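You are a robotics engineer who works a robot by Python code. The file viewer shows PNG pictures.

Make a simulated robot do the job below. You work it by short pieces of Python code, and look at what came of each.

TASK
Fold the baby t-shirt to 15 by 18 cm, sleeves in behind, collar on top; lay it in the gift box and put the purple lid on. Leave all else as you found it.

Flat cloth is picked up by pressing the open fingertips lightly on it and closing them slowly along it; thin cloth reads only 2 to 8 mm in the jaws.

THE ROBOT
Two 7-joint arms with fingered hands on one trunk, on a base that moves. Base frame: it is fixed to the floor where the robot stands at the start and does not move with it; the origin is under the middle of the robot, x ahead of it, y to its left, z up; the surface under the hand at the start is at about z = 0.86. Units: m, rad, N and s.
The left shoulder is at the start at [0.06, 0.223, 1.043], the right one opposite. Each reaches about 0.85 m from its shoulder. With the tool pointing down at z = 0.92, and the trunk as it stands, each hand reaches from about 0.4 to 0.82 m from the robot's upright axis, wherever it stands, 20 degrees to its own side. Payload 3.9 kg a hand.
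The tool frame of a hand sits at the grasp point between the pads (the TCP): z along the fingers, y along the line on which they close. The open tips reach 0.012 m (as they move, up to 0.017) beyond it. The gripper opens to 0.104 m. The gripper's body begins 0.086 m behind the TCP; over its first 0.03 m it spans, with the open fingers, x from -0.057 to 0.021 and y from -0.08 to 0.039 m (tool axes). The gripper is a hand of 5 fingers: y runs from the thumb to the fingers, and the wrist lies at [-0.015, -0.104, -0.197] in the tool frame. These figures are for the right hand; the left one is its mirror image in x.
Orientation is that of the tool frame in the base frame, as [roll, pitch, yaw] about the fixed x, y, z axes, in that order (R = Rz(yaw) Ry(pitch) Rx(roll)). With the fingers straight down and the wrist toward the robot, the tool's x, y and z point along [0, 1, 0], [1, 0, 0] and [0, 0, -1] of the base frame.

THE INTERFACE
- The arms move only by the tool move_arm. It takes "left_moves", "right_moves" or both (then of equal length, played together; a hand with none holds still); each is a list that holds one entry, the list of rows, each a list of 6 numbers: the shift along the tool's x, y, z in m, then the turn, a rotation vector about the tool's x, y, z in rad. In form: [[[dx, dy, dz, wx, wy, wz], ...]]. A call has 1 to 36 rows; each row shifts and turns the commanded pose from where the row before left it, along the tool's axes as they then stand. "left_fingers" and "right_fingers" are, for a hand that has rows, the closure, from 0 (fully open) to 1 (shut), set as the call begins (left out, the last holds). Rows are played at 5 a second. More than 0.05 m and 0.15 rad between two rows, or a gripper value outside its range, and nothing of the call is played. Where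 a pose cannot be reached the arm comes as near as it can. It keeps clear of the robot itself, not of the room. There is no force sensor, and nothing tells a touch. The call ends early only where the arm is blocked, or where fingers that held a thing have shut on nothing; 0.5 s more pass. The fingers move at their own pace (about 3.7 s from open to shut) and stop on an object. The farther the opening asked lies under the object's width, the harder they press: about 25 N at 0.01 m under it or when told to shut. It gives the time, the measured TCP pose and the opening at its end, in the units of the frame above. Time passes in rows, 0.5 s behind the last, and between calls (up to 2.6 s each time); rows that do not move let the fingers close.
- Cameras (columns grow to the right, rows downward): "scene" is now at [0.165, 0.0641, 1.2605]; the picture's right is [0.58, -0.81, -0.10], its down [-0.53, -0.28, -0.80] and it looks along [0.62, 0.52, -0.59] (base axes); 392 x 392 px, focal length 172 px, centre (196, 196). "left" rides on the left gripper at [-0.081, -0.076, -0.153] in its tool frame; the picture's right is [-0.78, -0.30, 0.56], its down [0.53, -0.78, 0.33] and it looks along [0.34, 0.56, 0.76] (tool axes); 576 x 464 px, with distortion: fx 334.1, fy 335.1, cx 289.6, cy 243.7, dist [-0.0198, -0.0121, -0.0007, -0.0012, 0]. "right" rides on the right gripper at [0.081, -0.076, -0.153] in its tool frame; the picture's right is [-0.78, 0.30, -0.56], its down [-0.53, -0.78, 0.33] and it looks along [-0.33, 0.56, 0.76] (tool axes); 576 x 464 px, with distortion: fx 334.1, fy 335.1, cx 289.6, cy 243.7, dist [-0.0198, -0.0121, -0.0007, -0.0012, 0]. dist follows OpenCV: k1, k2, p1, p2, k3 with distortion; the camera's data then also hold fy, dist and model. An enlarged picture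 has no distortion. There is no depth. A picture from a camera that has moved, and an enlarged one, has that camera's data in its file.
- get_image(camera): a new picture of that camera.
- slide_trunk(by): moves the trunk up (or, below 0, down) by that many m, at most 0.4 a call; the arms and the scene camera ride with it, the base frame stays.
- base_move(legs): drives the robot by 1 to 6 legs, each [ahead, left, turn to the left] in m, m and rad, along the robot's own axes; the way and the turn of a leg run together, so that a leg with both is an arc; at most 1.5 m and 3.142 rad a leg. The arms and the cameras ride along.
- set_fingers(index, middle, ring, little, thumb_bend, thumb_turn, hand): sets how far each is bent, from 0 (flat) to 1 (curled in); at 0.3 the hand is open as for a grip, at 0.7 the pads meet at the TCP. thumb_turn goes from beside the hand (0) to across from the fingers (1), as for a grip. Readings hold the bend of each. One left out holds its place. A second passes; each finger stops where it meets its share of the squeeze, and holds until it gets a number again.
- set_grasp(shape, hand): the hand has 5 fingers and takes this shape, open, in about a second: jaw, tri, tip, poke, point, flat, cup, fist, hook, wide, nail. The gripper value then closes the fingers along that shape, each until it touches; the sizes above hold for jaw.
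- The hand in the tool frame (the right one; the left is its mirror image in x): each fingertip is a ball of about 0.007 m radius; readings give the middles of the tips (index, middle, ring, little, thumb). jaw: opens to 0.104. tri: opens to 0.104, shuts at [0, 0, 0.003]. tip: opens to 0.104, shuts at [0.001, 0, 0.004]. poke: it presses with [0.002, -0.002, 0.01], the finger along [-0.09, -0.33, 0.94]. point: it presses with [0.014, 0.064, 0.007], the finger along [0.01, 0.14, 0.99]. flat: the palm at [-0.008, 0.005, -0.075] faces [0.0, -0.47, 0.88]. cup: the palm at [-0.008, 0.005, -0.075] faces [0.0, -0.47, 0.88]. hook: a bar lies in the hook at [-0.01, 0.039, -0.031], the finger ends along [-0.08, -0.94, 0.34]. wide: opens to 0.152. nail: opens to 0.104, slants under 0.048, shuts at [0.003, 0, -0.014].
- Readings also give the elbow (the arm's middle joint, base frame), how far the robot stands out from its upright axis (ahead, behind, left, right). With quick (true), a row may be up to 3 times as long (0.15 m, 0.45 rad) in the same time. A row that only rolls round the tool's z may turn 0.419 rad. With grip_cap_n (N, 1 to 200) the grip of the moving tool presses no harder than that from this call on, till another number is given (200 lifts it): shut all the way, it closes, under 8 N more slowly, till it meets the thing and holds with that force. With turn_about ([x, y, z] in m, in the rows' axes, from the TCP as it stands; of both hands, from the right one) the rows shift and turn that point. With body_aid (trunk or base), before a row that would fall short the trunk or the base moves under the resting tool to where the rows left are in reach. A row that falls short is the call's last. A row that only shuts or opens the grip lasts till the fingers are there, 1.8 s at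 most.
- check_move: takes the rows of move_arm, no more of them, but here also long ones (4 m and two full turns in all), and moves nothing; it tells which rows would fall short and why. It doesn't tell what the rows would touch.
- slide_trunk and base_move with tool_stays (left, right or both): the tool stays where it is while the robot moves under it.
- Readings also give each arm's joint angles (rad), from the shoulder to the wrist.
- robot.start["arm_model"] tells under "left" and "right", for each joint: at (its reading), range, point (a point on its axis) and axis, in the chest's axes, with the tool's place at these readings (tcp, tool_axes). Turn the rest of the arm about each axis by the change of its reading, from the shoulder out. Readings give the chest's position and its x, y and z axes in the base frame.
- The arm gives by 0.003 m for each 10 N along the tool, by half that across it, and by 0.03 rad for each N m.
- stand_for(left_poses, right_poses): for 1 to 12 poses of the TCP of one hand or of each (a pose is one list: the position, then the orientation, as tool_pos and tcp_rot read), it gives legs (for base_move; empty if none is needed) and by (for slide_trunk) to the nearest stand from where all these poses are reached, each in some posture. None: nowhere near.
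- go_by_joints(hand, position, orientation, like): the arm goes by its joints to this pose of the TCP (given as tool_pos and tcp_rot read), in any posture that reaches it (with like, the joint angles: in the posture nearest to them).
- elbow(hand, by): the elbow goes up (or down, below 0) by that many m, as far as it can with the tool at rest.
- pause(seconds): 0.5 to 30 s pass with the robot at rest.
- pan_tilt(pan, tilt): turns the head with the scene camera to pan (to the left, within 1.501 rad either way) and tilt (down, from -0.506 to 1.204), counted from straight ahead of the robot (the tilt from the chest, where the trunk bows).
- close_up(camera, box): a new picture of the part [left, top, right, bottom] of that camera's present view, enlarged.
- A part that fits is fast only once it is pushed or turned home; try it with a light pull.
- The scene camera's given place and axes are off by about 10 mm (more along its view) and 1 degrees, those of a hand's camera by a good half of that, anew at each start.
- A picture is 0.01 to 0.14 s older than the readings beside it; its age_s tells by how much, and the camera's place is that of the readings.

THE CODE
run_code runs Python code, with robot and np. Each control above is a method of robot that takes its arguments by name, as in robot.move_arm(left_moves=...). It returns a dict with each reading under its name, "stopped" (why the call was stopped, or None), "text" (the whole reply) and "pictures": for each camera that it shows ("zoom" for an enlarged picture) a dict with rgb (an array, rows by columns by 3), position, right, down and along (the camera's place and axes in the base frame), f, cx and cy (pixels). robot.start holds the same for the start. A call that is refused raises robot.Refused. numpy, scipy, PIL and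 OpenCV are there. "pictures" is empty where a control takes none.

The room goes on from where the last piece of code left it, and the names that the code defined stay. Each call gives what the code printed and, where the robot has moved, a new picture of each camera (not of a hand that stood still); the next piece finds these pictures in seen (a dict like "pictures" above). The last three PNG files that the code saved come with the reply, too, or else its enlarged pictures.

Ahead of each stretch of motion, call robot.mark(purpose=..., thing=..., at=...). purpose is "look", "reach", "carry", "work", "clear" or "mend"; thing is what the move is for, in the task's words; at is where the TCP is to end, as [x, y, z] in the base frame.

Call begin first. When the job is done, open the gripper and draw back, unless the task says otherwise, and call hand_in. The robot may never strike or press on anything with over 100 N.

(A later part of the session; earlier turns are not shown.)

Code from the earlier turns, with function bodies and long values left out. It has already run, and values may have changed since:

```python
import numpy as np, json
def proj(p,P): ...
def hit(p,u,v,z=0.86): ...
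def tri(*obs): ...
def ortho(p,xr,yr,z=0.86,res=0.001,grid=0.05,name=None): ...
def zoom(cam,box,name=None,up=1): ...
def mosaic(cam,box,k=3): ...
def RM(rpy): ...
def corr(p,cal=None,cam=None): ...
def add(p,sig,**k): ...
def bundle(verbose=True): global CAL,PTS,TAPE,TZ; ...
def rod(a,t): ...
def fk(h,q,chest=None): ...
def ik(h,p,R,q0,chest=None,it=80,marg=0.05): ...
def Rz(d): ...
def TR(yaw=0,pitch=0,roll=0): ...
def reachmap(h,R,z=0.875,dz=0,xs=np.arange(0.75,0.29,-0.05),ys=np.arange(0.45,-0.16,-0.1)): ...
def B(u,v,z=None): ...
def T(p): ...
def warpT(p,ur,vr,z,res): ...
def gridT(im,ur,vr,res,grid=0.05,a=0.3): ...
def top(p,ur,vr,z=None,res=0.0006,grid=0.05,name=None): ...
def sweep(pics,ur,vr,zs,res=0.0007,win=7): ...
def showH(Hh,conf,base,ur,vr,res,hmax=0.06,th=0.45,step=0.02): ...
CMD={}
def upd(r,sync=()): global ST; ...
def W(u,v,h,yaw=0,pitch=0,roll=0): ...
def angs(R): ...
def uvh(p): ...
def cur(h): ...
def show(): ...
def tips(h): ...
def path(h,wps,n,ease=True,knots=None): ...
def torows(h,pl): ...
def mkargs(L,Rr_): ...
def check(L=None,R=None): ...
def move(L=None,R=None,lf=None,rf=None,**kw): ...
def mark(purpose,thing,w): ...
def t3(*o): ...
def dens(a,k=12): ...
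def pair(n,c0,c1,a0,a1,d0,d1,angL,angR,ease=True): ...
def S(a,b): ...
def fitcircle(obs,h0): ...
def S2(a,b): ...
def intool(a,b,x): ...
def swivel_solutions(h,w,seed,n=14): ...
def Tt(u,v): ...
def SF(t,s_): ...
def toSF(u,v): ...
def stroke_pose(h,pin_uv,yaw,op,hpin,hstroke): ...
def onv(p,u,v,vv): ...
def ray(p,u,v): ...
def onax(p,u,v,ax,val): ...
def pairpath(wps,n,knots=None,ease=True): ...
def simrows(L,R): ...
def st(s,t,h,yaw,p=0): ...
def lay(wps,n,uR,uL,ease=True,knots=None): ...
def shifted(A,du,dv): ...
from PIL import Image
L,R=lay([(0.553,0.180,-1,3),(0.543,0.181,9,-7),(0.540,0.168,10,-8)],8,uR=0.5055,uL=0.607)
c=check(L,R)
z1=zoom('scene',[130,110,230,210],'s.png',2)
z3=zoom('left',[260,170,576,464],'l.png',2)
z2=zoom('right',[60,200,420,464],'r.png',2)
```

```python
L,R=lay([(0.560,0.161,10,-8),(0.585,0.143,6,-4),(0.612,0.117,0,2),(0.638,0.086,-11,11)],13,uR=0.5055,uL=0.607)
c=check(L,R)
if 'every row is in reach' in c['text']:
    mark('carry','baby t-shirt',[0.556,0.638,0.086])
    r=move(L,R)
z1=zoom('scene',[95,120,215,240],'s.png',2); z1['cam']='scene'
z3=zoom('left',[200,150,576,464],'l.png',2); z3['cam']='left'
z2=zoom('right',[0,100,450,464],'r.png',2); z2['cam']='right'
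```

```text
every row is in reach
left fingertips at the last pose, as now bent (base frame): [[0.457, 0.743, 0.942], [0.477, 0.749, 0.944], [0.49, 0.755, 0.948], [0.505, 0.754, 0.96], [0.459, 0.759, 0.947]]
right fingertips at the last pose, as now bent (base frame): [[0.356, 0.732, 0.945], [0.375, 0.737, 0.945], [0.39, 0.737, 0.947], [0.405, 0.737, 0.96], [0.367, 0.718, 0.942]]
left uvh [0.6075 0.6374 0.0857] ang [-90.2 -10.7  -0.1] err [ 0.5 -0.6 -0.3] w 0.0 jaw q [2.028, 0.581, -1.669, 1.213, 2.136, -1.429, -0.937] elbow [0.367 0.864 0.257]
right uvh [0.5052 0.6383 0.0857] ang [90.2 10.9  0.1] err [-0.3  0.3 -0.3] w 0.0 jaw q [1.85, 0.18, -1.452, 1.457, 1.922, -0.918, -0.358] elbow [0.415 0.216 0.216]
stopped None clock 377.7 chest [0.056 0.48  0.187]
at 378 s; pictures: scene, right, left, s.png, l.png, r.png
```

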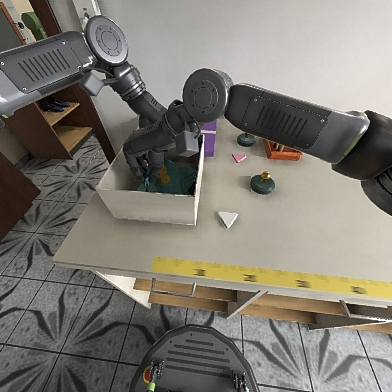

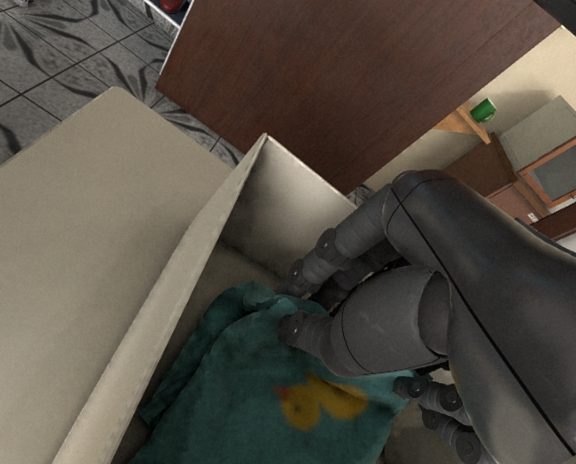

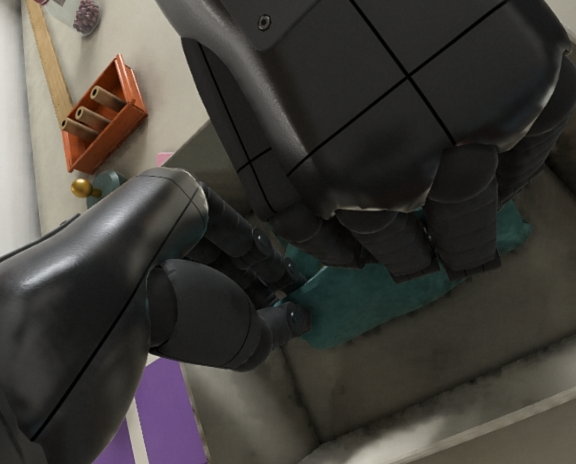

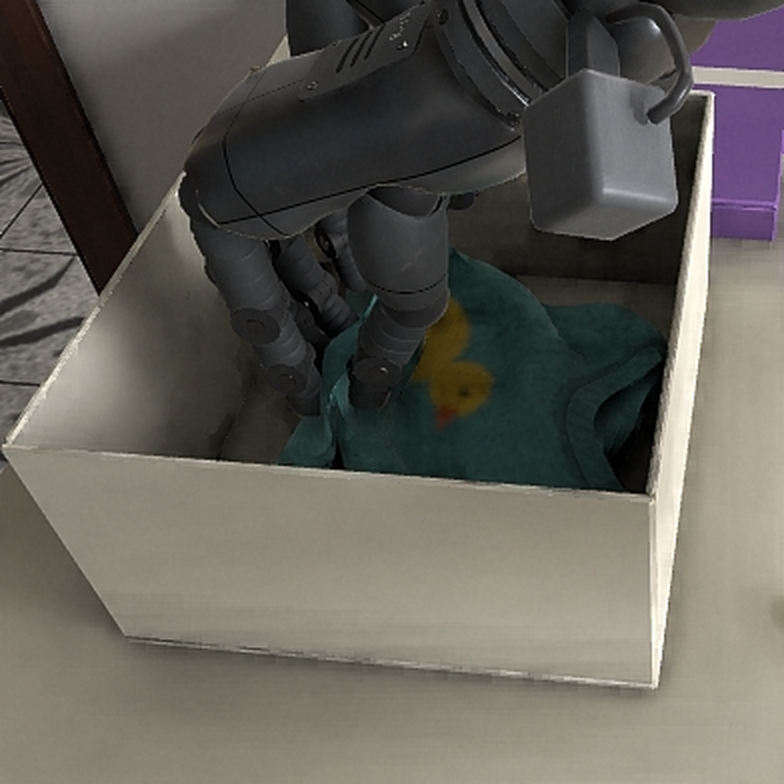

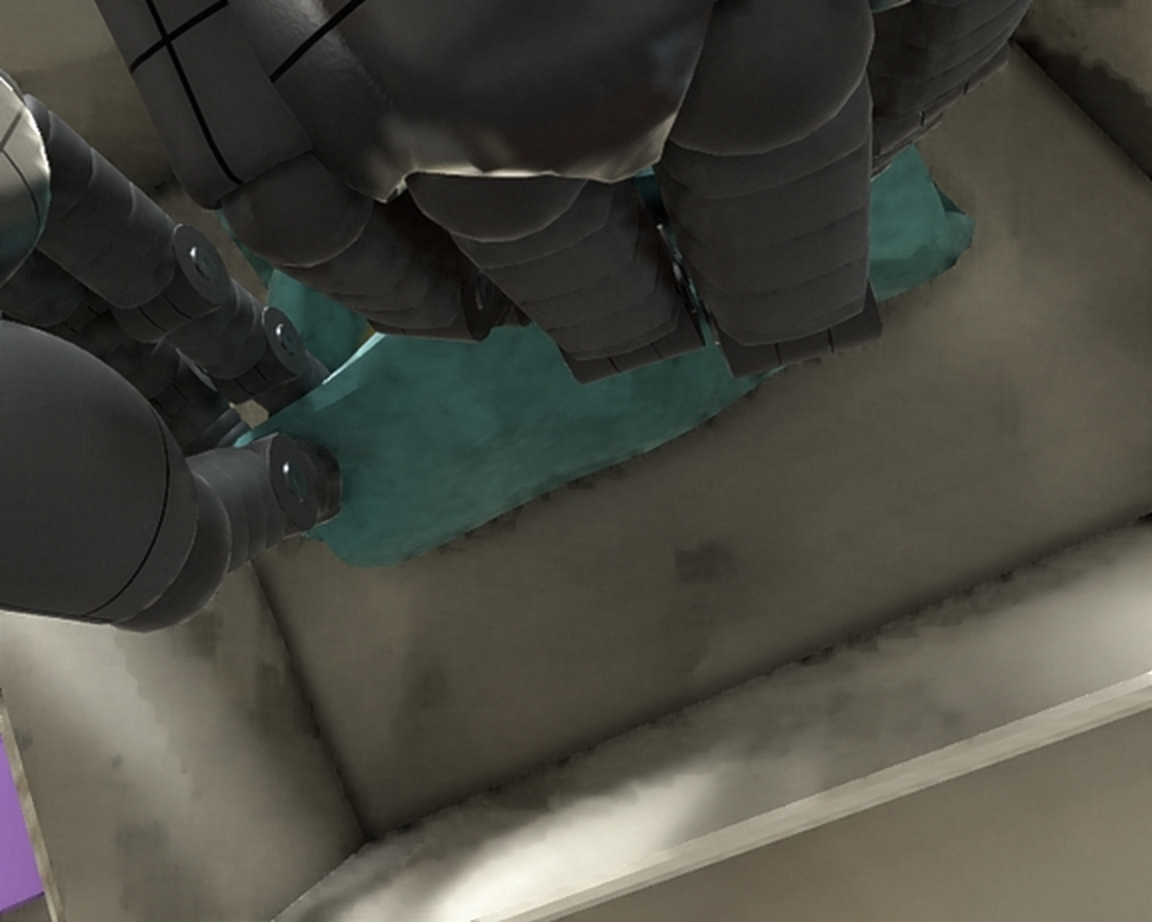

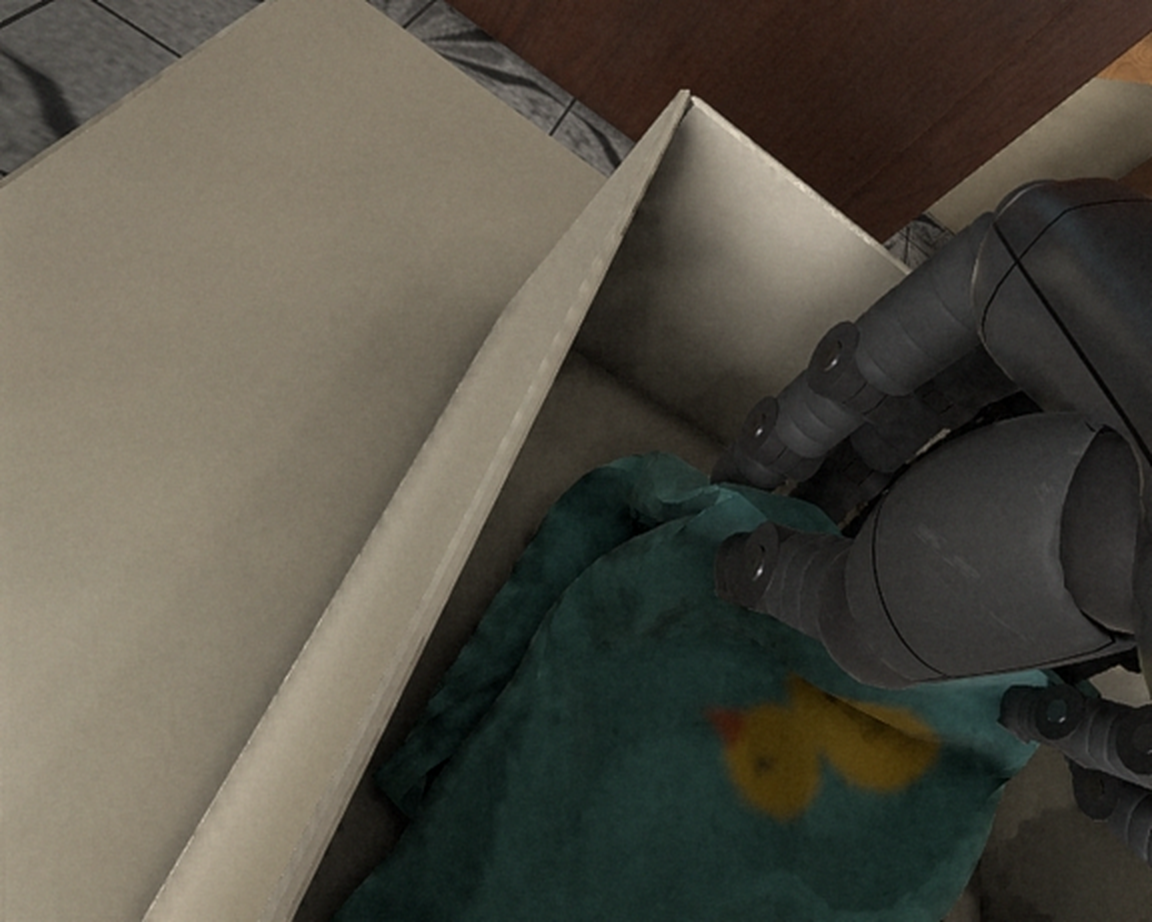

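```python
print('belly (left cam)')
for (x,y) in [(370,567),(560,487),(750,392),(955,265),(973,222)]:
    print([np.round(onax(z3,x/2,y/2,2,h),4) for h in (0.01,0.03)])
print('floor corner',np.round(onax(z3,370/2,838/2,2,0.002),4),np.round(onax(z3,1150/2,515/2,2,0.002),4))
print('right cam')
for (x,y) in [(378,778),(410,812),(340,915),(480,620),(580,478),(650,455),(965,900),(1000,790)]:
    print((x,y),[np.round(onax(z2,x/2,y/2,2,h),4) for h in (0.005,0.02,0.04)])
print('scene')
for (x,y) in [(660,345),(600,303),(545,305),(570,420),(290,460)]:
    print((x,y),[np.round(onax(z1,x/2,y/2,2,h),4) for h in (0.005,0.02,0.04)])
print(tips('left'),tips('right'))
```

```text
belly (left cam)
[array([0.635 , 0.6596, 0.01  ]), array([0.6261, 0.6618, 0.03  ])]
[array([0.5803, 0.6643, 0.01  ]), array([0.5761, 0.666 , 0.03  ])]
[array([0.5319, 0.6654, 0.01  ]), array([0.5317, 0.667 , 0.03  ])]
[array([0.484 , 0.6621, 0.01  ]), array([0.4878, 0.664 , 0.03  ])]
[array([0.4763, 0.6562, 0.01  ]), array([0.4807, 0.6586, 0.03  ])]
floor corner [0.6709 0.7179 0.002 ] [0.4845 0.7188 0.002 ]
right cam
(378, 778) [array([0.4719, 0.5798, 0.005 ]), array([0.4685, 0.5767, 0.02  ]), array([0.464 , 0.5726, 0.04  ])]
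(410, 812) [array([0.4817, 0.5759, 0.005 ]), array([0.4777, 0.5731, 0.02  ]), array([0.4722, 0.5694, 0.04  ])]
(340, 915) [array([0.4769, 0.5549, 0.005 ]), array([0.4732, 0.5536, 0.02  ]), array([0.4682, 0.5519, 0.04  ])]
(480, 620) [array([0.4784, 0.6211, 0.005 ]), array([0.4746, 0.6151, 0.02  ]), array([0.4694, 0.6071, 0.04  ])]
(580, 478) [array([0.4889, 0.6736, 0.005 ]), array([0.4843, 0.6638, 0.02  ]), array([0.4782, 0.6509, 0.04  ])]
(650, 455) [array([0.5083, 0.6949, 0.005 ]), array([0.5024, 0.6837, 0.02  ]), array([0.4944, 0.6687, 0.04  ])]
(965, 900) [array([0.6632, 0.6081, 0.005 ]), array([0.6463, 0.603 , 0.02  ]), array([0.6237, 0.5962, 0.04  ])]
(1000, 790) [array([0.6816, 0.6479, 0.005 ]), array([0.6633, 0.64  , 0.02  ]), array([0.639 , 0.6295, 0.04  ])]
scene
(660, 345) [array([0.6241, 0.5334, 0.005 ]), array([0.6077, 0.5315, 0.02  ]), array([0.5858, 0.5291, 0.04  ])]
(600, 303) [array([0.651 , 0.5658, 0.005 ]), array([0.6335, 0.5626, 0.02  ]), array([0.6101, 0.5583, 0.04  ])]
(545, 305) [array([0.6468, 0.5922, 0.005 ]), array([0.6294, 0.5879, 0.02  ]), array([0.6063, 0.5821, 0.04  ])]
(570, 420) [array([0.5713, 0.5677, 0.005 ]), array([0.5571, 0.5644, 0.02  ]), array([0.5381, 0.56  , 0.04  ])]
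(290, 460) [array([0.5352, 0.6834, 0.005 ]), array([0.5224, 0.6753, 0.02  ]), array([0.5055, 0.6644, 0.04  ])]
[[0.6023059  0.63213355 0.08047614]
 [0.62141253 0.63446197 0.08078491]
 [0.63593015 0.63798265 0.08509111]
 [0.65023899 0.63255718 0.09635882]
 [0.60625499 0.6475731  0.08542036]] [[0.49907394 0.64437277 0.08183084]
 [0.51857249 0.64508178 0.08212083]
 [0.53289151 0.64063308 0.08479002]
 [0.54902445 0.63829887 0.09763953]
 [0.50732409 0.62673424 0.07993418]]
at 378 s; pictures: none, as the robot has not moved
```

```python
L,R=lay([(0.659,0.060,-19,17),(0.670,0.040,-21,20)],7,uR=0.5055,uL=0.606)
c=check(L,R)
if 'every row is in reach' in c['text']:
    mark('carry','baby t-shirt',[0.556,0.670,0.040])
    r=move(L,R)
z1=zoom('scene',[95,120,215,240],'s.png',2); z1['cam']='scene'
z3=zoom('left',[200,150,576,464],'l.png',2); z3['cam']='left'
z2=zoom('right',[0,100,450,464],'r.png',2); z2['cam']='right'
```

```text
every row is in reach
left fingertips at the last pose, as now bent (base frame): [[0.45, 0.775, 0.895], [0.469, 0.781, 0.897], [0.482, 0.786, 0.902], [0.498, 0.783, 0.913], [0.452, 0.79, 0.903]]
right fingertips at the last pose, as now bent (base frame): [[0.349, 0.765, 0.899], [0.368, 0.77, 0.899], [0.383, 0.768, 0.902], [0.399, 0.767, 0.914], [0.36, 0.75, 0.894]]
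left uvh [0.6066 0.6693 0.0399] ang [-90.1 -20.9  -0.1] err [ 0.6 -0.7 -0.1] w 0.0 jaw q [2.026, 0.583, -1.778, 1.262, 2.028, -1.419, -0.927] elbow [0.368 0.866 0.254]
right uvh [0.5057 0.6702 0.0402] ang [90.1 19.9 -0.2] err [0.2 0.2 0.2] w 0.0 jaw q [1.691, 0.169, -1.452, 1.48, 1.843, -0.724, -0.415] elbow [0.417 0.219 0.163]
stopped None clock 379.6 chest [0.056 0.48  0.186]
at 382 s; pictures: scene, right, left, s.png, l.png, r.png
```

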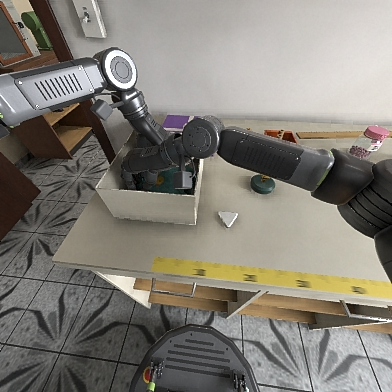

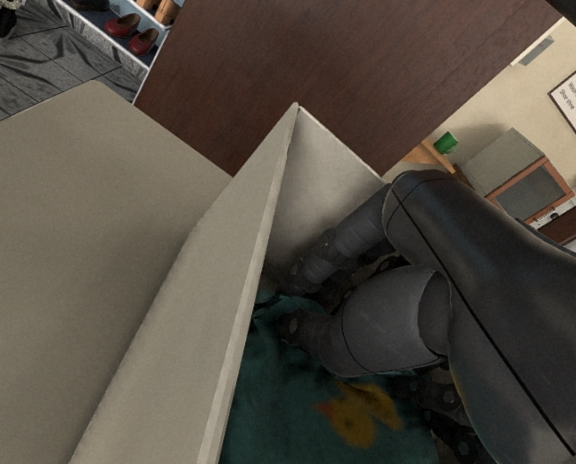

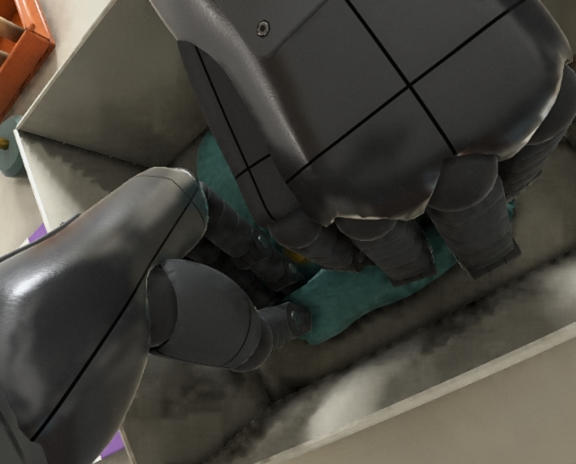

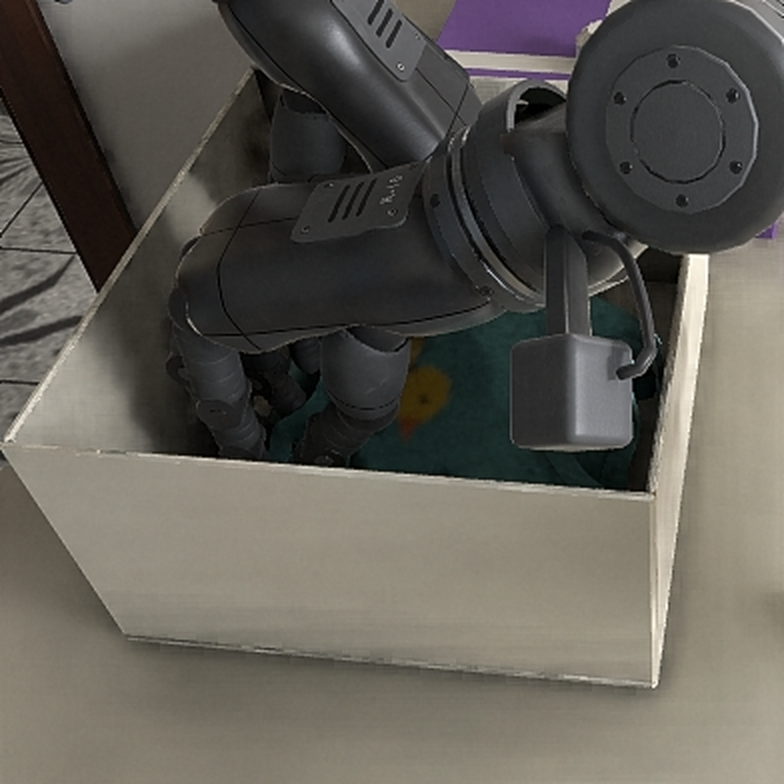

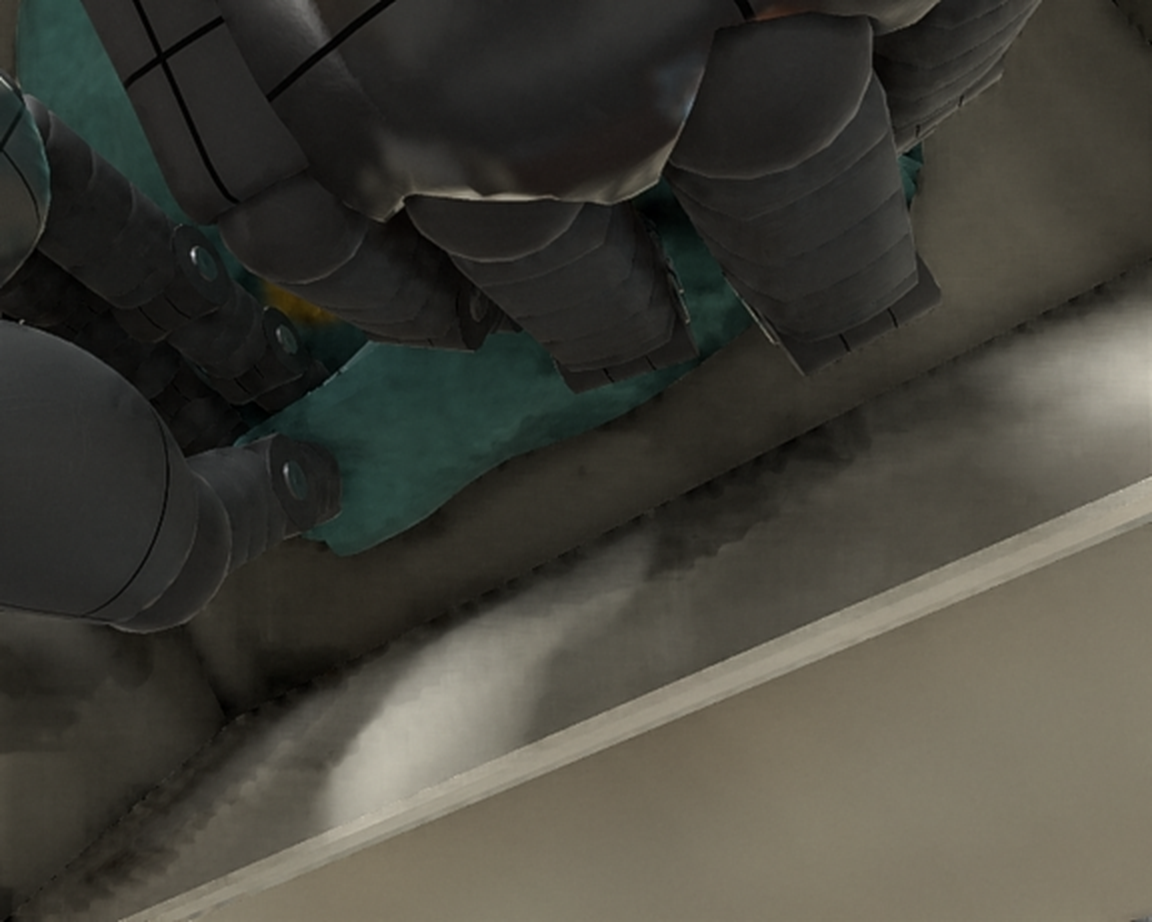

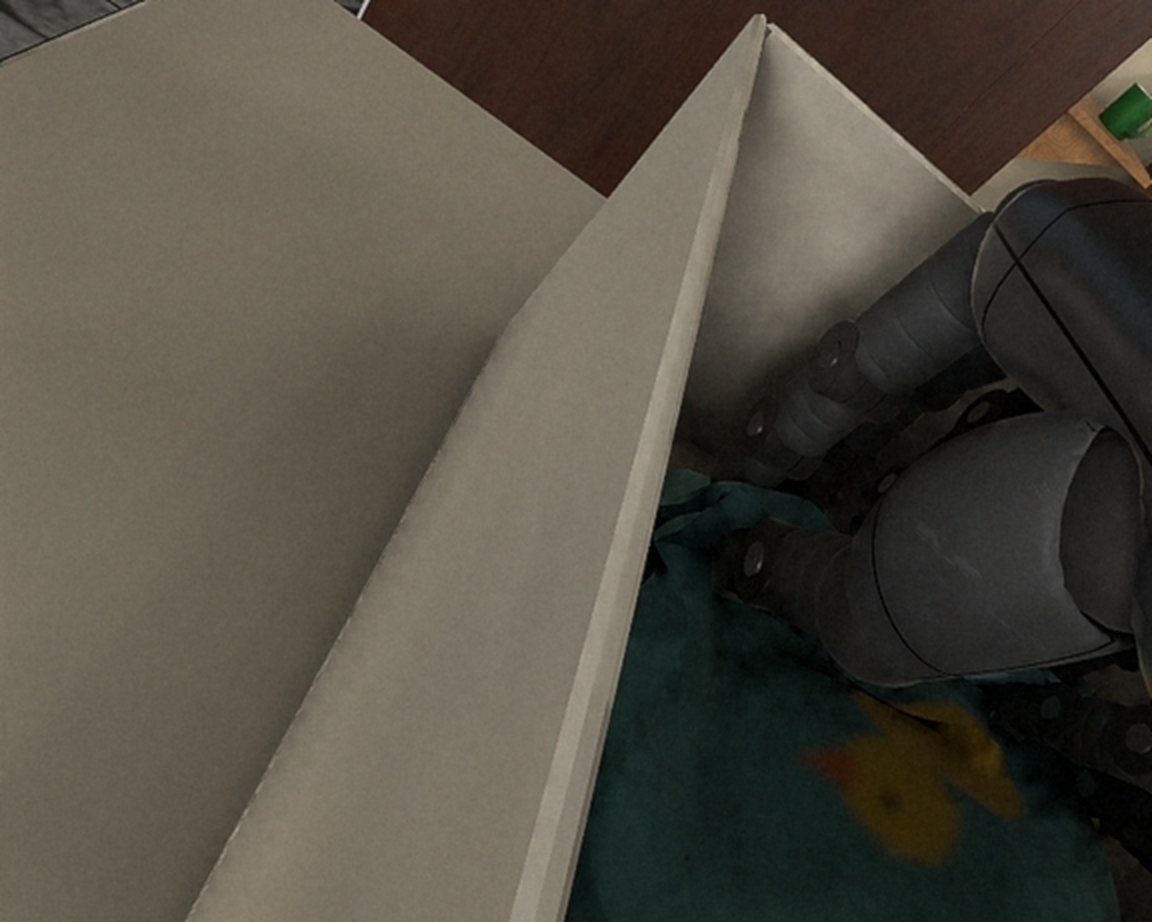

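```python
print('belly (left cam)')
for (x,y) in [(345,555),(420,520),(520,457),(620,417),(745,335),(920,185)]:
    print([np.round(onax(z3,x/2,y/2,2,h),4) for h in (0.01,0.02)])
print('floor corner',np.round(onax(z3,228/2,718/2,2,0.002),4),np.round(onax(z3,1150/2,255/2,2,0.002),4))
z4=zoom('left',[150,90,300,210],'l2.png',2); z4['cam']='left'
print('scene')
for (x,y) in [(660,370),(640,335),(600,298),(640,470)]:
    print((x,y),[np.round(onax(z1,x/2,y/2,2,h),4) for h in (0.005,0.02)])
print('knuckle', [np.round(onax(z1,x/2,y/2,0,u),4) for x,y,u in [(168,362,0.52),(168,362,0.51),(172,280,0.52),(172,280,0.51)]])
# brighten
def bright(z,name,g=0.55,up=2):
    a=(255*(z['rgb']/255.)**g).astype(np.uint8)
    im=Image.fromarray(a); im.resize((im.width*up,im.height*up),Image.LANCZOS).save(name)
bright(z1,'s.png'); bright(z4,'l2.png')
z5=zoom('right',[220,230,420,400],'r.png',2); z5['cam']='right'; bright(z5,'r.png')
```

```text
belly (left cam)
[array([0.6203, 0.6969, 0.01  ]), array([0.6156, 0.6964, 0.02  ])]
[array([0.6008, 0.698 , 0.01  ]), array([0.5971, 0.6975, 0.02  ])]
[array([0.5749, 0.6966, 0.01  ]), array([0.5726, 0.6962, 0.02  ])]
[array([0.5535, 0.6991, 0.01  ]), array([0.5522, 0.6986, 0.02  ])]
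[array([0.5257, 0.697 , 0.01  ]), array([0.5259, 0.6965, 0.02  ])]
[array([0.4875, 0.689 , 0.01  ]), array([0.4896, 0.6889, 0.02  ])]
floor corner [0.6721 0.7173 0.002 ] [0.4654 0.7177 0.002 ]
scene
(660, 370) [array([0.6061, 0.5314, 0.005 ]), array([0.5904, 0.5296, 0.02  ])]
(640, 335) [array([0.6288, 0.5434, 0.005 ]), array([0.6122, 0.5411, 0.02  ])]
(600, 298) [array([0.6534, 0.566 , 0.005 ]), array([0.6357, 0.5628, 0.02  ])]
(640, 470) [array([0.5444, 0.5332, 0.005 ]), array([0.5313, 0.5313, 0.02  ])]
knuckle [array([0.52  , 0.7074, 0.073 ]), array([0.51  , 0.6998, 0.083 ]), array([0.52  , 0.6918, 0.1132]), array([0.51  , 0.6848, 0.1218])]
at 386 s; pictures: s.png, l2.png, r.png
```

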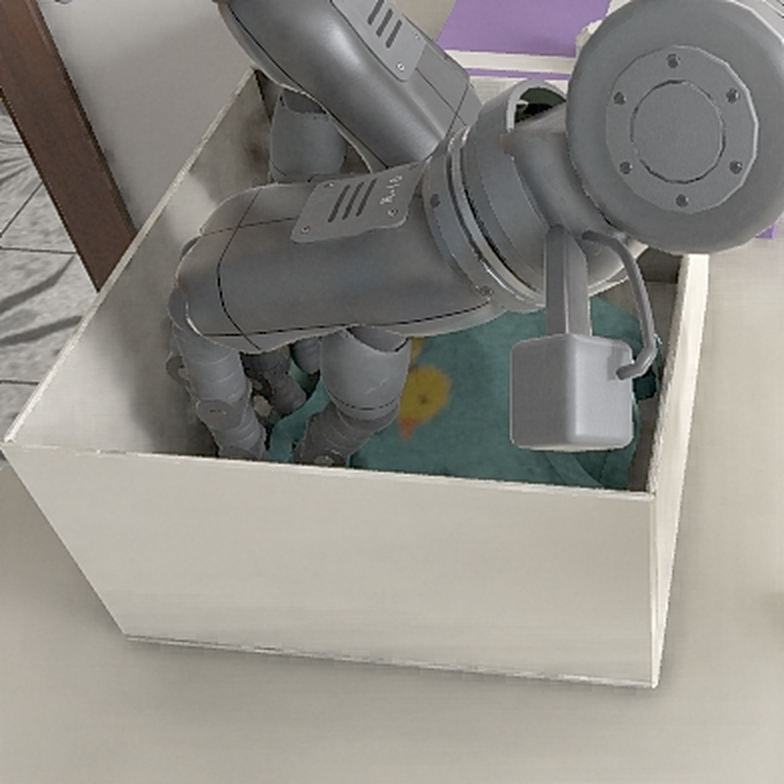

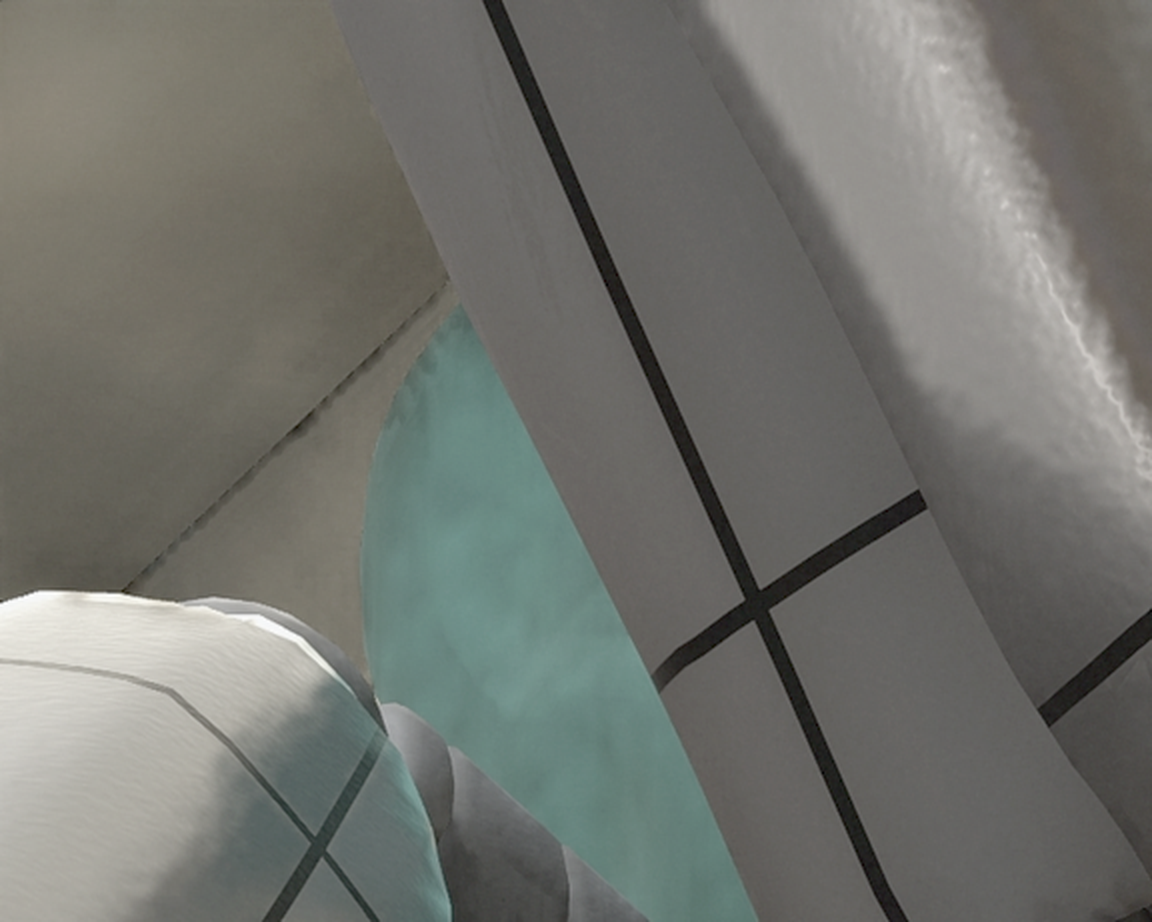

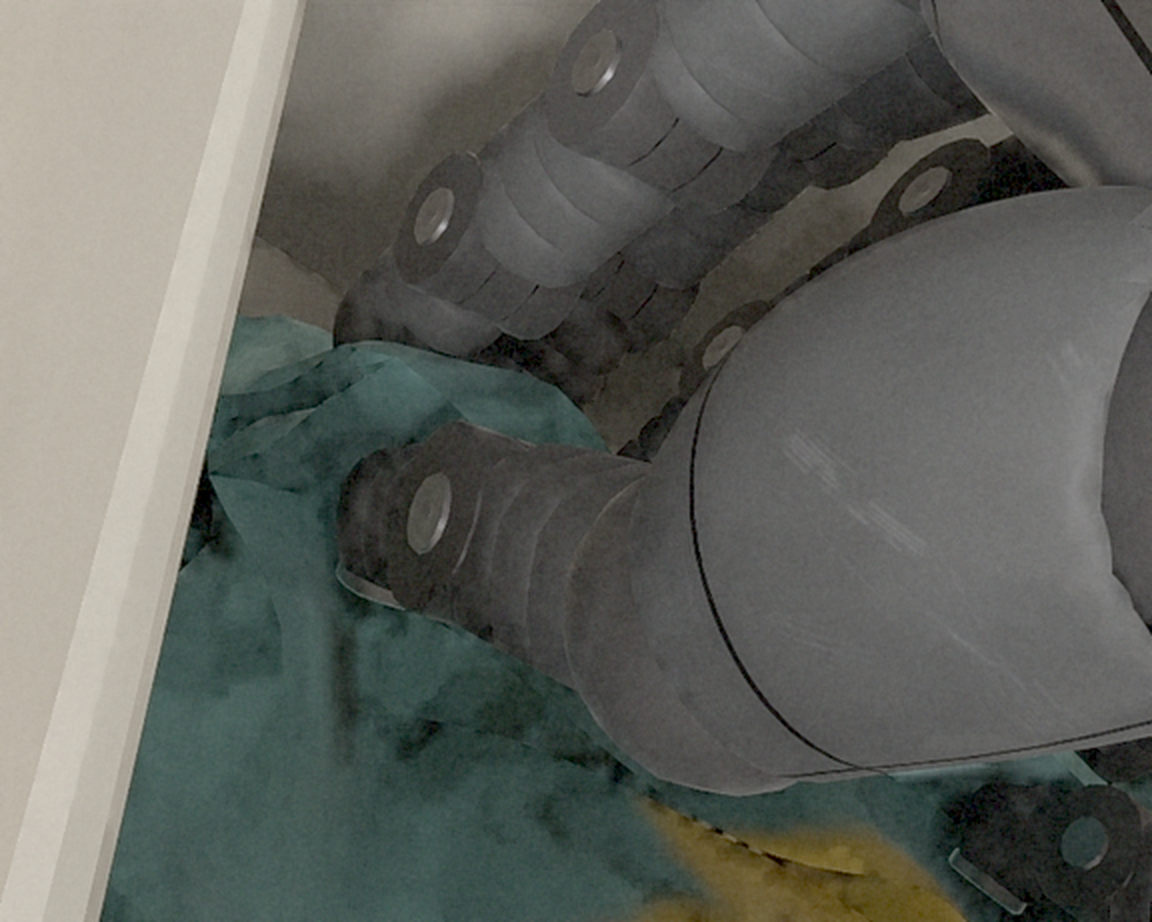

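```python
print(np.round(onax(z4,465/2,310/2,2,0.01),4),np.round(onax(z4,362/2,560/2,2,0.015),4))
mark('clear','baby t-shirt',[0.556,0.668,0.17])
Z=[[0,0,0,0,0,0]]
L,R=lay([(0.669,0.041,-21,20)],3,uR=0.5055,uL=0.606)
r=move(L,R,lf=0.8,rf=0.8)
L,R=lay([(0.670,0.052,-21,20),(0.671,0.075,-21,20),(0.668,0.125,-18,18),(0.662,0.185,-8,14)],11,uR=0.5055,uL=0.606)
c=check(L,R)
if 'every row is in reach' in c['text']:
    r=move(L,R)
z1=zoom('scene',[95,120,215,240],'s.png',2); z1['cam']='scene'; bright(z1,'s.png')
z3=zoom('left',[200,150,576,464],'l.png',2); z3['cam']='left'; bright(z3,'l.png')
z2=zoom('right',[0,100,450,464],'r.png',2); z2['cam']='right'; bright(z2,'r.png')
```

```text
[0.6102 0.5281 0.01  ] [0.6301 0.5449 0.015 ]
left uvh [0.607  0.668  0.0407] ang [-90.1 -20.9   0. ] err [ 1.  -1.  -0.3] w 0.0204 jaw q [2.026, 0.579, -1.778, 1.258, 2.028, -1.421, -0.927] elbow [0.369 0.864 0.254]
right uvh [0.5059 0.669  0.041 ] ang [90.1 20.  -0.2] err [ 0.4 -0.   0. ] w 0.0182 jaw q [1.691, 0.173, -1.45, 1.482, 1.845, -0.726, -0.415] elbow [0.417 0.217 0.163]
stopped None clock 388.5 chest [0.056 0.48  0.186]
every row is in reach
left fingertips at the last pose, as now bent (base frame): [[0.454, 0.755, 1.041], [0.47, 0.759, 1.041], [0.487, 0.761, 1.045], [0.503, 0.761, 1.056], [0.452, 0.791, 1.047]]
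right fingertips at the last pose, as now bent (base frame): [[0.348, 0.768, 1.047], [0.365, 0.771, 1.047], [0.381, 0.77, 1.05], [0.396, 0.772, 1.062], [0.36, 0.741, 1.042]]
left uvh [0.6067 0.6617 0.1843] ang [-90.1  -8.   -0. ] err [ 0.7 -0.3 -0.7] w 0.0204 jaw q [2.15, 0.552, -1.604, 1.019, 2.215, -1.634, -0.986] elbow [0.359 0.855 0.295]
right uvh [0.5052 0.6623 0.1851] ang [89.9 13.8  0. ] err [-0.3  0.3  0.1] w 0.02 jaw q [1.972, 0.089, -1.33, 1.3, 2.004, -1.031, -0.349] elbow [0.409 0.245 0.26 ]
stopped None clock 391.3 chest [0.055 0.48  0.188]
at 391 s; pictures: scene, right, left, s.png, l.png, r.png
```

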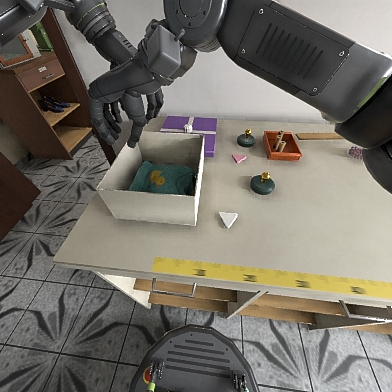

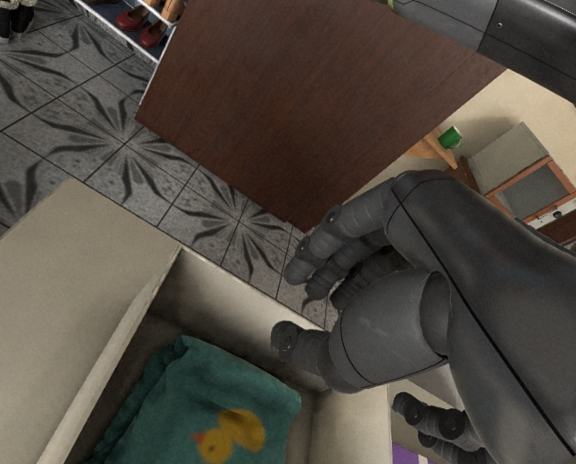

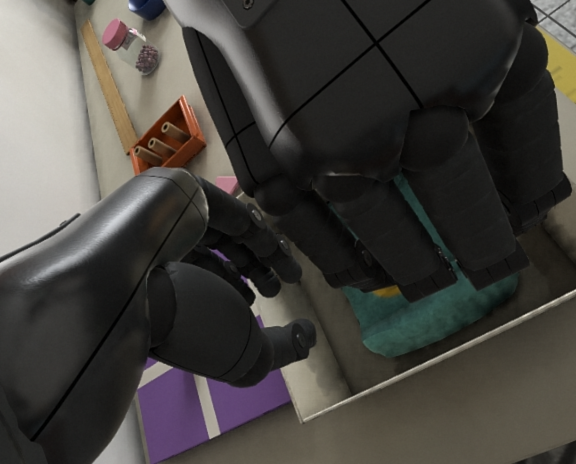

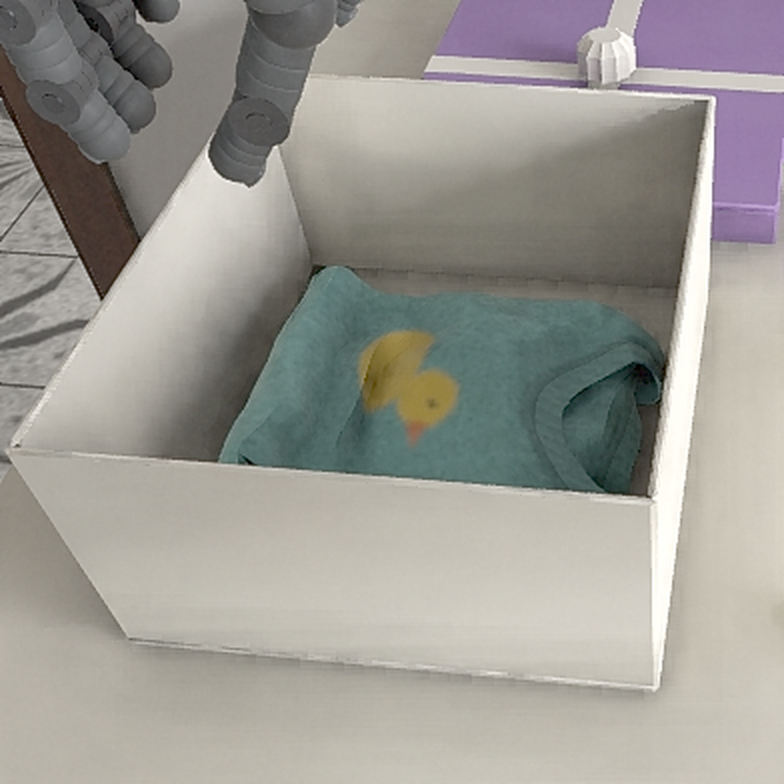

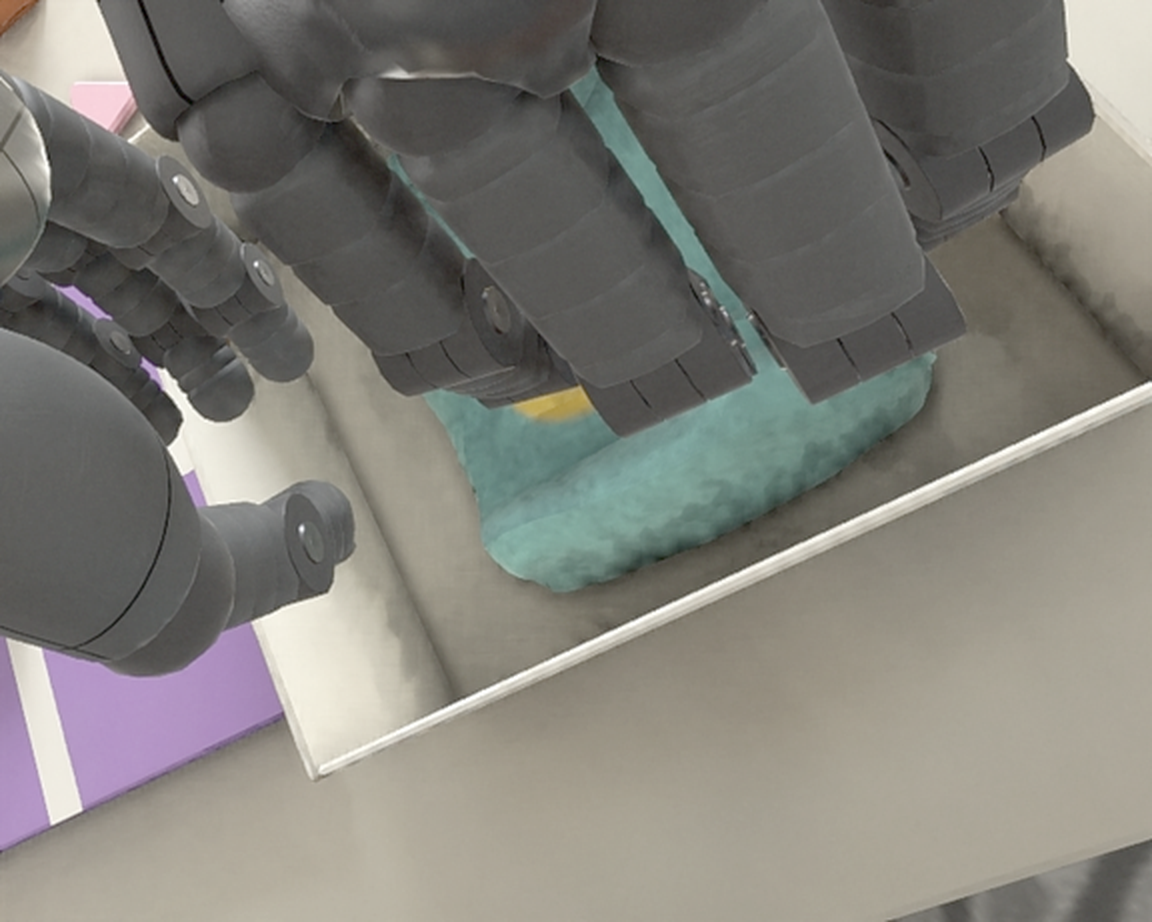

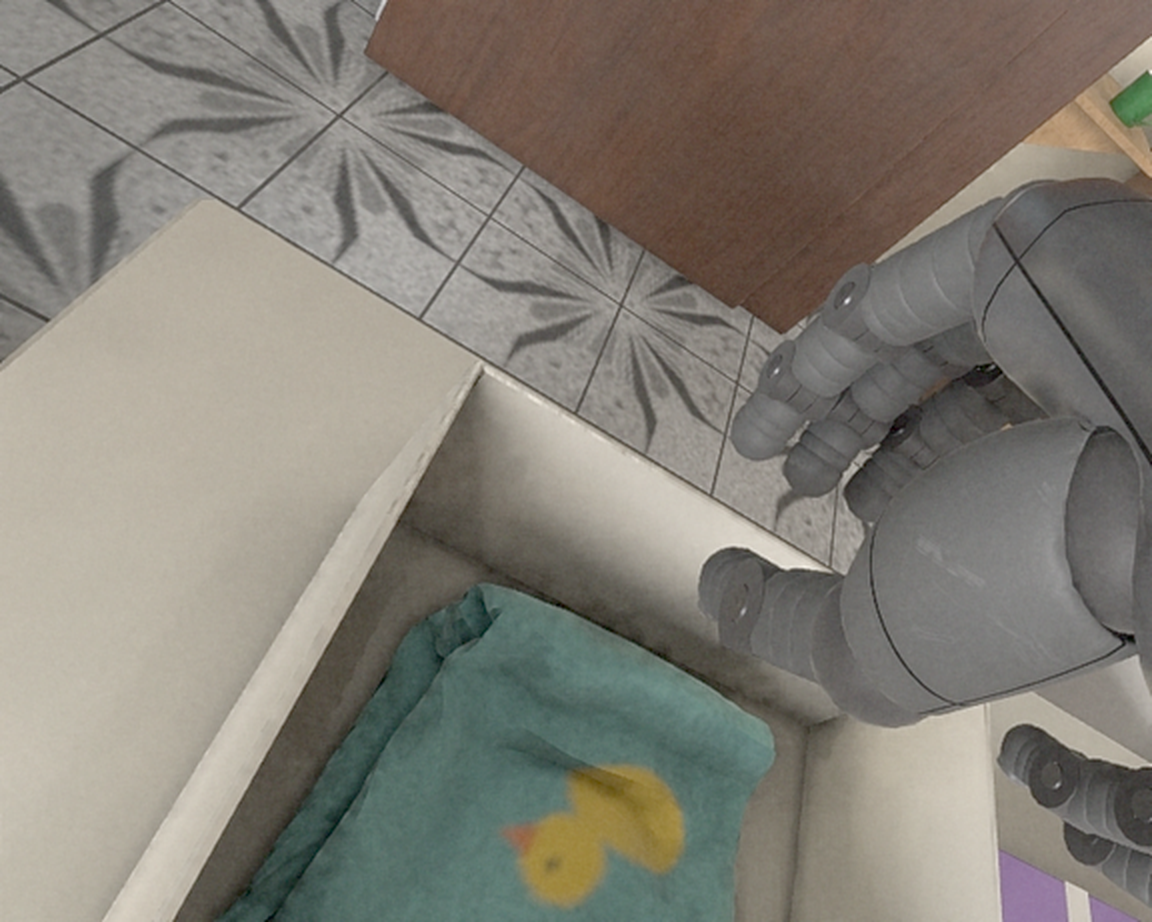

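```python
print('box rim (scene)', [np.round(onax(z1,x/2,y/2,2,0.107),4) for x,y in [(12,448),(655,498),(713,97)]])
print('box rim (left)', np.round(onax(z3,317/2,777/2,2,0.107),4), 'right',np.round(onax(z2,482/2,366/2,2,0.107),4))
print('fold far top corner',t3((z1,337/2,267/2),(z2,768/2,735/2)))
print('duck eye',t3((z1,432/2,404/2),(z2,553/2,863/2)))
print('beak',t3((z1,412/2,446/2),(z2,502/2,830/2)))
print('belly left cam')
for (x,y) in [(485,545),(560,590),(700,540),(830,480),(925,410),(935,360),(428,395),(470,480)]:
    print((x,y),[np.round(onax(z3,x/2,y/2,2,h),4) for h in (0.012,0.025)])
print('right cam')
for (x,y) in [(220,918),(300,810),(370,700),(410,632),(480,585),(600,622),(768,735),(738,820),(735,915)]:
    print((x,y),[np.round(onax(z2,x/2,y/2,2,h),4) for h in (0.008,0.02,0.035)])
```

```text
box rim (scene) [array([0.4457, 0.7176, 0.107 ]), array([0.4467, 0.5154, 0.107 ]), array([0.673 , 0.5158, 0.107 ])]
box rim (left) [0.6726 0.7202 0.107 ] right [0.447  0.7189 0.107 ]
fold far top corner (array([0.618 , 0.6816, 0.046 ]), [0.0025, 0.0025])
duck eye (array([0.5511, 0.6216, 0.0314]), [0.0001, 0.0001])
beak (array([0.5341, 0.6271, 0.0233]), [0.0001, 0.0001])
belly left cam
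(485, 545) [array([0.6335, 0.6774, 0.012 ]), array([0.6294, 0.6789, 0.025 ])]
(560, 590) [array([0.6172, 0.7009, 0.012 ]), array([0.6138, 0.7016, 0.025 ])]
(700, 540) [array([0.5697, 0.7058, 0.012 ]), array([0.568 , 0.7062, 0.025 ])]
(830, 480) [array([0.5279, 0.7065, 0.012 ]), array([0.5279, 0.7069, 0.025 ])]
(925, 410) [array([0.4956, 0.7007, 0.012 ]), array([0.4969, 0.7014, 0.025 ])]
(935, 360) [array([0.4853, 0.6899, 0.012 ]), array([0.487 , 0.6909, 0.025 ])]
(428, 395) [array([0.627 , 0.6209, 0.012 ]), array([0.6231, 0.6247, 0.025 ])]
(470, 480) [array([0.6275, 0.6555, 0.012 ]), array([0.6237, 0.6579, 0.025 ])]
right cam
(220, 918) [array([0.4699, 0.5873, 0.008 ]), array([0.4681, 0.5859, 0.02  ]), array([0.4658, 0.5843, 0.035 ])]
(300, 810) [array([0.476 , 0.6168, 0.008 ]), array([0.4739, 0.6143, 0.02  ]), array([0.4713, 0.6112, 0.035 ])]
(370, 700) [array([0.4802, 0.6525, 0.008 ]), array([0.4779, 0.6486, 0.02  ]), array([0.4751, 0.6437, 0.035 ])]
(410, 632) [array([0.4822, 0.6782, 0.008 ]), array([0.4798, 0.6733, 0.02  ]), array([0.4769, 0.6672, 0.035 ])]
(480, 585) [array([0.4985, 0.7057, 0.008 ]), array([0.4956, 0.6997, 0.02  ]), array([0.4918, 0.6922, 0.035 ])]
(600, 622) [array([0.5516, 0.7146, 0.008 ]), array([0.5465, 0.7082, 0.02  ]), array([0.5402, 0.7003, 0.035 ])]
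(768, 735) [array([0.646, 0.703, 0.008]), array([0.6372, 0.6971, 0.02  ]), array([0.6262, 0.6897, 0.035 ])]
(738, 820) [array([0.6367, 0.6648, 0.008 ]), array([0.6283, 0.6604, 0.02  ]), array([0.6177, 0.6549, 0.035 ])]
(735, 915) [array([0.642 , 0.6327, 0.008 ]), array([0.6333, 0.6296, 0.02  ]), array([0.6225, 0.6257, 0.035 ])]
at 391 s; pictures: none, as the robot has not moved
```

```python
from scipy.spatial.transform import Rotation as Rot
w=W(0.5,0.5,0.2,90,10,0)
print(type(w), w if not isinstance(w,tuple) else [np.round(a,3) for a in w])
print(CMD['right'])
import inspect
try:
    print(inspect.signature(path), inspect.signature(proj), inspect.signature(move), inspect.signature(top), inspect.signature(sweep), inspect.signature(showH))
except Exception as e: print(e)
```

```text
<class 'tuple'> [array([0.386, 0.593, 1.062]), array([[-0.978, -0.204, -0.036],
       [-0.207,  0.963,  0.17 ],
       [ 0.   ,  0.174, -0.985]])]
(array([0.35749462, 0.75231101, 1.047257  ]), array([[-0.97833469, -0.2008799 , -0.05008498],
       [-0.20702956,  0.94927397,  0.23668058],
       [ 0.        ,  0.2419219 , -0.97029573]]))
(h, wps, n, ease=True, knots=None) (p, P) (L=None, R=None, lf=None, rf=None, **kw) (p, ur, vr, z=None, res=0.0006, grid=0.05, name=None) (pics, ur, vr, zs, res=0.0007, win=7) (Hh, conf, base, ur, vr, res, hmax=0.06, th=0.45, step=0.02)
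at 391 s; pictures: none, as the robot has not moved
```

```python
CAMT={'left':(np.array([-0.081,-0.076,-0.153]),np.array([-0.78,-0.30,0.56]),np.array([0.53,-0.78,0.33]),np.array([0.34,0.56,0.76])),
      'right':(np.array([0.081,-0.076,-0.153]),np.array([-0.78,0.30,-0.56]),np.array([-0.53,-0.78,0.33]),np.array([-0.33,0.56,0.76]))}
def Bh(u,v,h): return np.array(W(u,v,h,0,0,0)[0])
def view(hand,pose,pts):
    p,Rm=W(*pose)
    c,rr,dd,aa=CAMT[hand]
    c=p+Rm@c; rr=Rm@rr; dd=Rm@dd; aa=Rm@aa
    out=[]
    for q in pts:
        d=Bh(*q)-c
        out.append((round(289.6+334*(d@rr)/(d@aa)),round(243.7+335*(d@dd)/(d@aa))))
    return np.round(uvh(c),3),out
pk=[(0.47,0.525,0.01),(0.63,0.525,0.01),(0.63,0.705,0.02),(0.48,0.705,0.02)]
print(view('right',(0.505,0.662,0.185,90,14,0),pk))
for pose in [(0.52,0.56,0.2,90,5,0),(0.53,0.54,0.22,90,0,0),(0.55,0.55,0.24,90,-5,0),(0.54,0.58,0.22,90,-10,0),(0.53,0.55,0.22,75,0,0),(0.53,0.55,0.22,60,0,0)]:
    print(pose,view('right',pose,pk))
print(view('left',(0.607,0.662,0.185,-90,-8,0),pk))
```

```text
(array([0.424, 0.551, 0.315]), [(-1, 612), (245, 650), (292, 389), (166, 326)])
(0.52, 0.56, 0.2, 90, 5, 0) (array([0.439, 0.471, 0.346]), [(102, 374), (256, 438), (303, 286), (204, 223)])
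(0.53, 0.54, 0.22, 90, 0, 0) (array([0.449, 0.464, 0.373]), [(112, 332), (250, 396), (301, 261), (208, 199)])
(0.55, 0.55, 0.24, 90, -5, 0) (array([0.469, 0.488, 0.399]), [(95, 316), (230, 380), (289, 250), (195, 187)])
(0.54, 0.58, 0.22, 90, -10, 0) (array([0.459, 0.532, 0.384]), [(99, 331), (239, 395), (305, 256), (206, 189)])
(0.53, 0.55, 0.22, 75, 0, 0) (array([0.432, 0.498, 0.373]), [(105, 361), (258, 382), (279, 239), (168, 197)])
(0.53, 0.55, 0.22, 60, 0, 0) (array([0.422, 0.525, 0.373]), [(109, 379), (263, 358), (252, 214), (128, 198)])
(array([0.526, 0.716, 0.347]), [(429, 135), (306, 221), (378, 370), (545, 293)])
at 391 s; pictures: none, as the robot has not moved
```

```python
pose=(0.525,0.565,0.225,80,-8,0)
print(view('right',pose,pk))
R=path('right',[W(*pose)],7)
c=check(None,R)
if 'every row is in reach' in c['text']:
    mark('clear','baby t-shirt',list(pose[:3]))
    r=move(None,R)
z2=zoom('right',[60,170,340,420],'r.png',2); z2['cam']='right'; bright(z2,'r.png',0.6)
z3=zoom('left',[270,100,576,400],'l.png',2); z3['cam']='left'; bright(z3,'l.png',0.6)
z1=zoom('scene',[115,140,205,230],'s.png',2); z1['cam']='scene'; bright(z1,'s.png',0.6)
```

```text
(array([0.436, 0.526, 0.387]), [(121, 342), (262, 378), (301, 239), (196, 189)])
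Traceback (most recent call last):
  File "code168", line 4, in <module>
    R=path('right',[W(*pose)],7)
  File "code11", line 27, in path
    Pw=np.array([cur(h)]+[np.array(w,float) for w in wps])
                          ~~~~~~~~^^^^^^^^^
ValueError: setting an array element with a sequence. The requested array has an inhomogeneous shape after 2 dimensions. The detected shape was (2, 3) + inhomogeneous part.
at 391 s; pictures: none, as the robot has not moved
```

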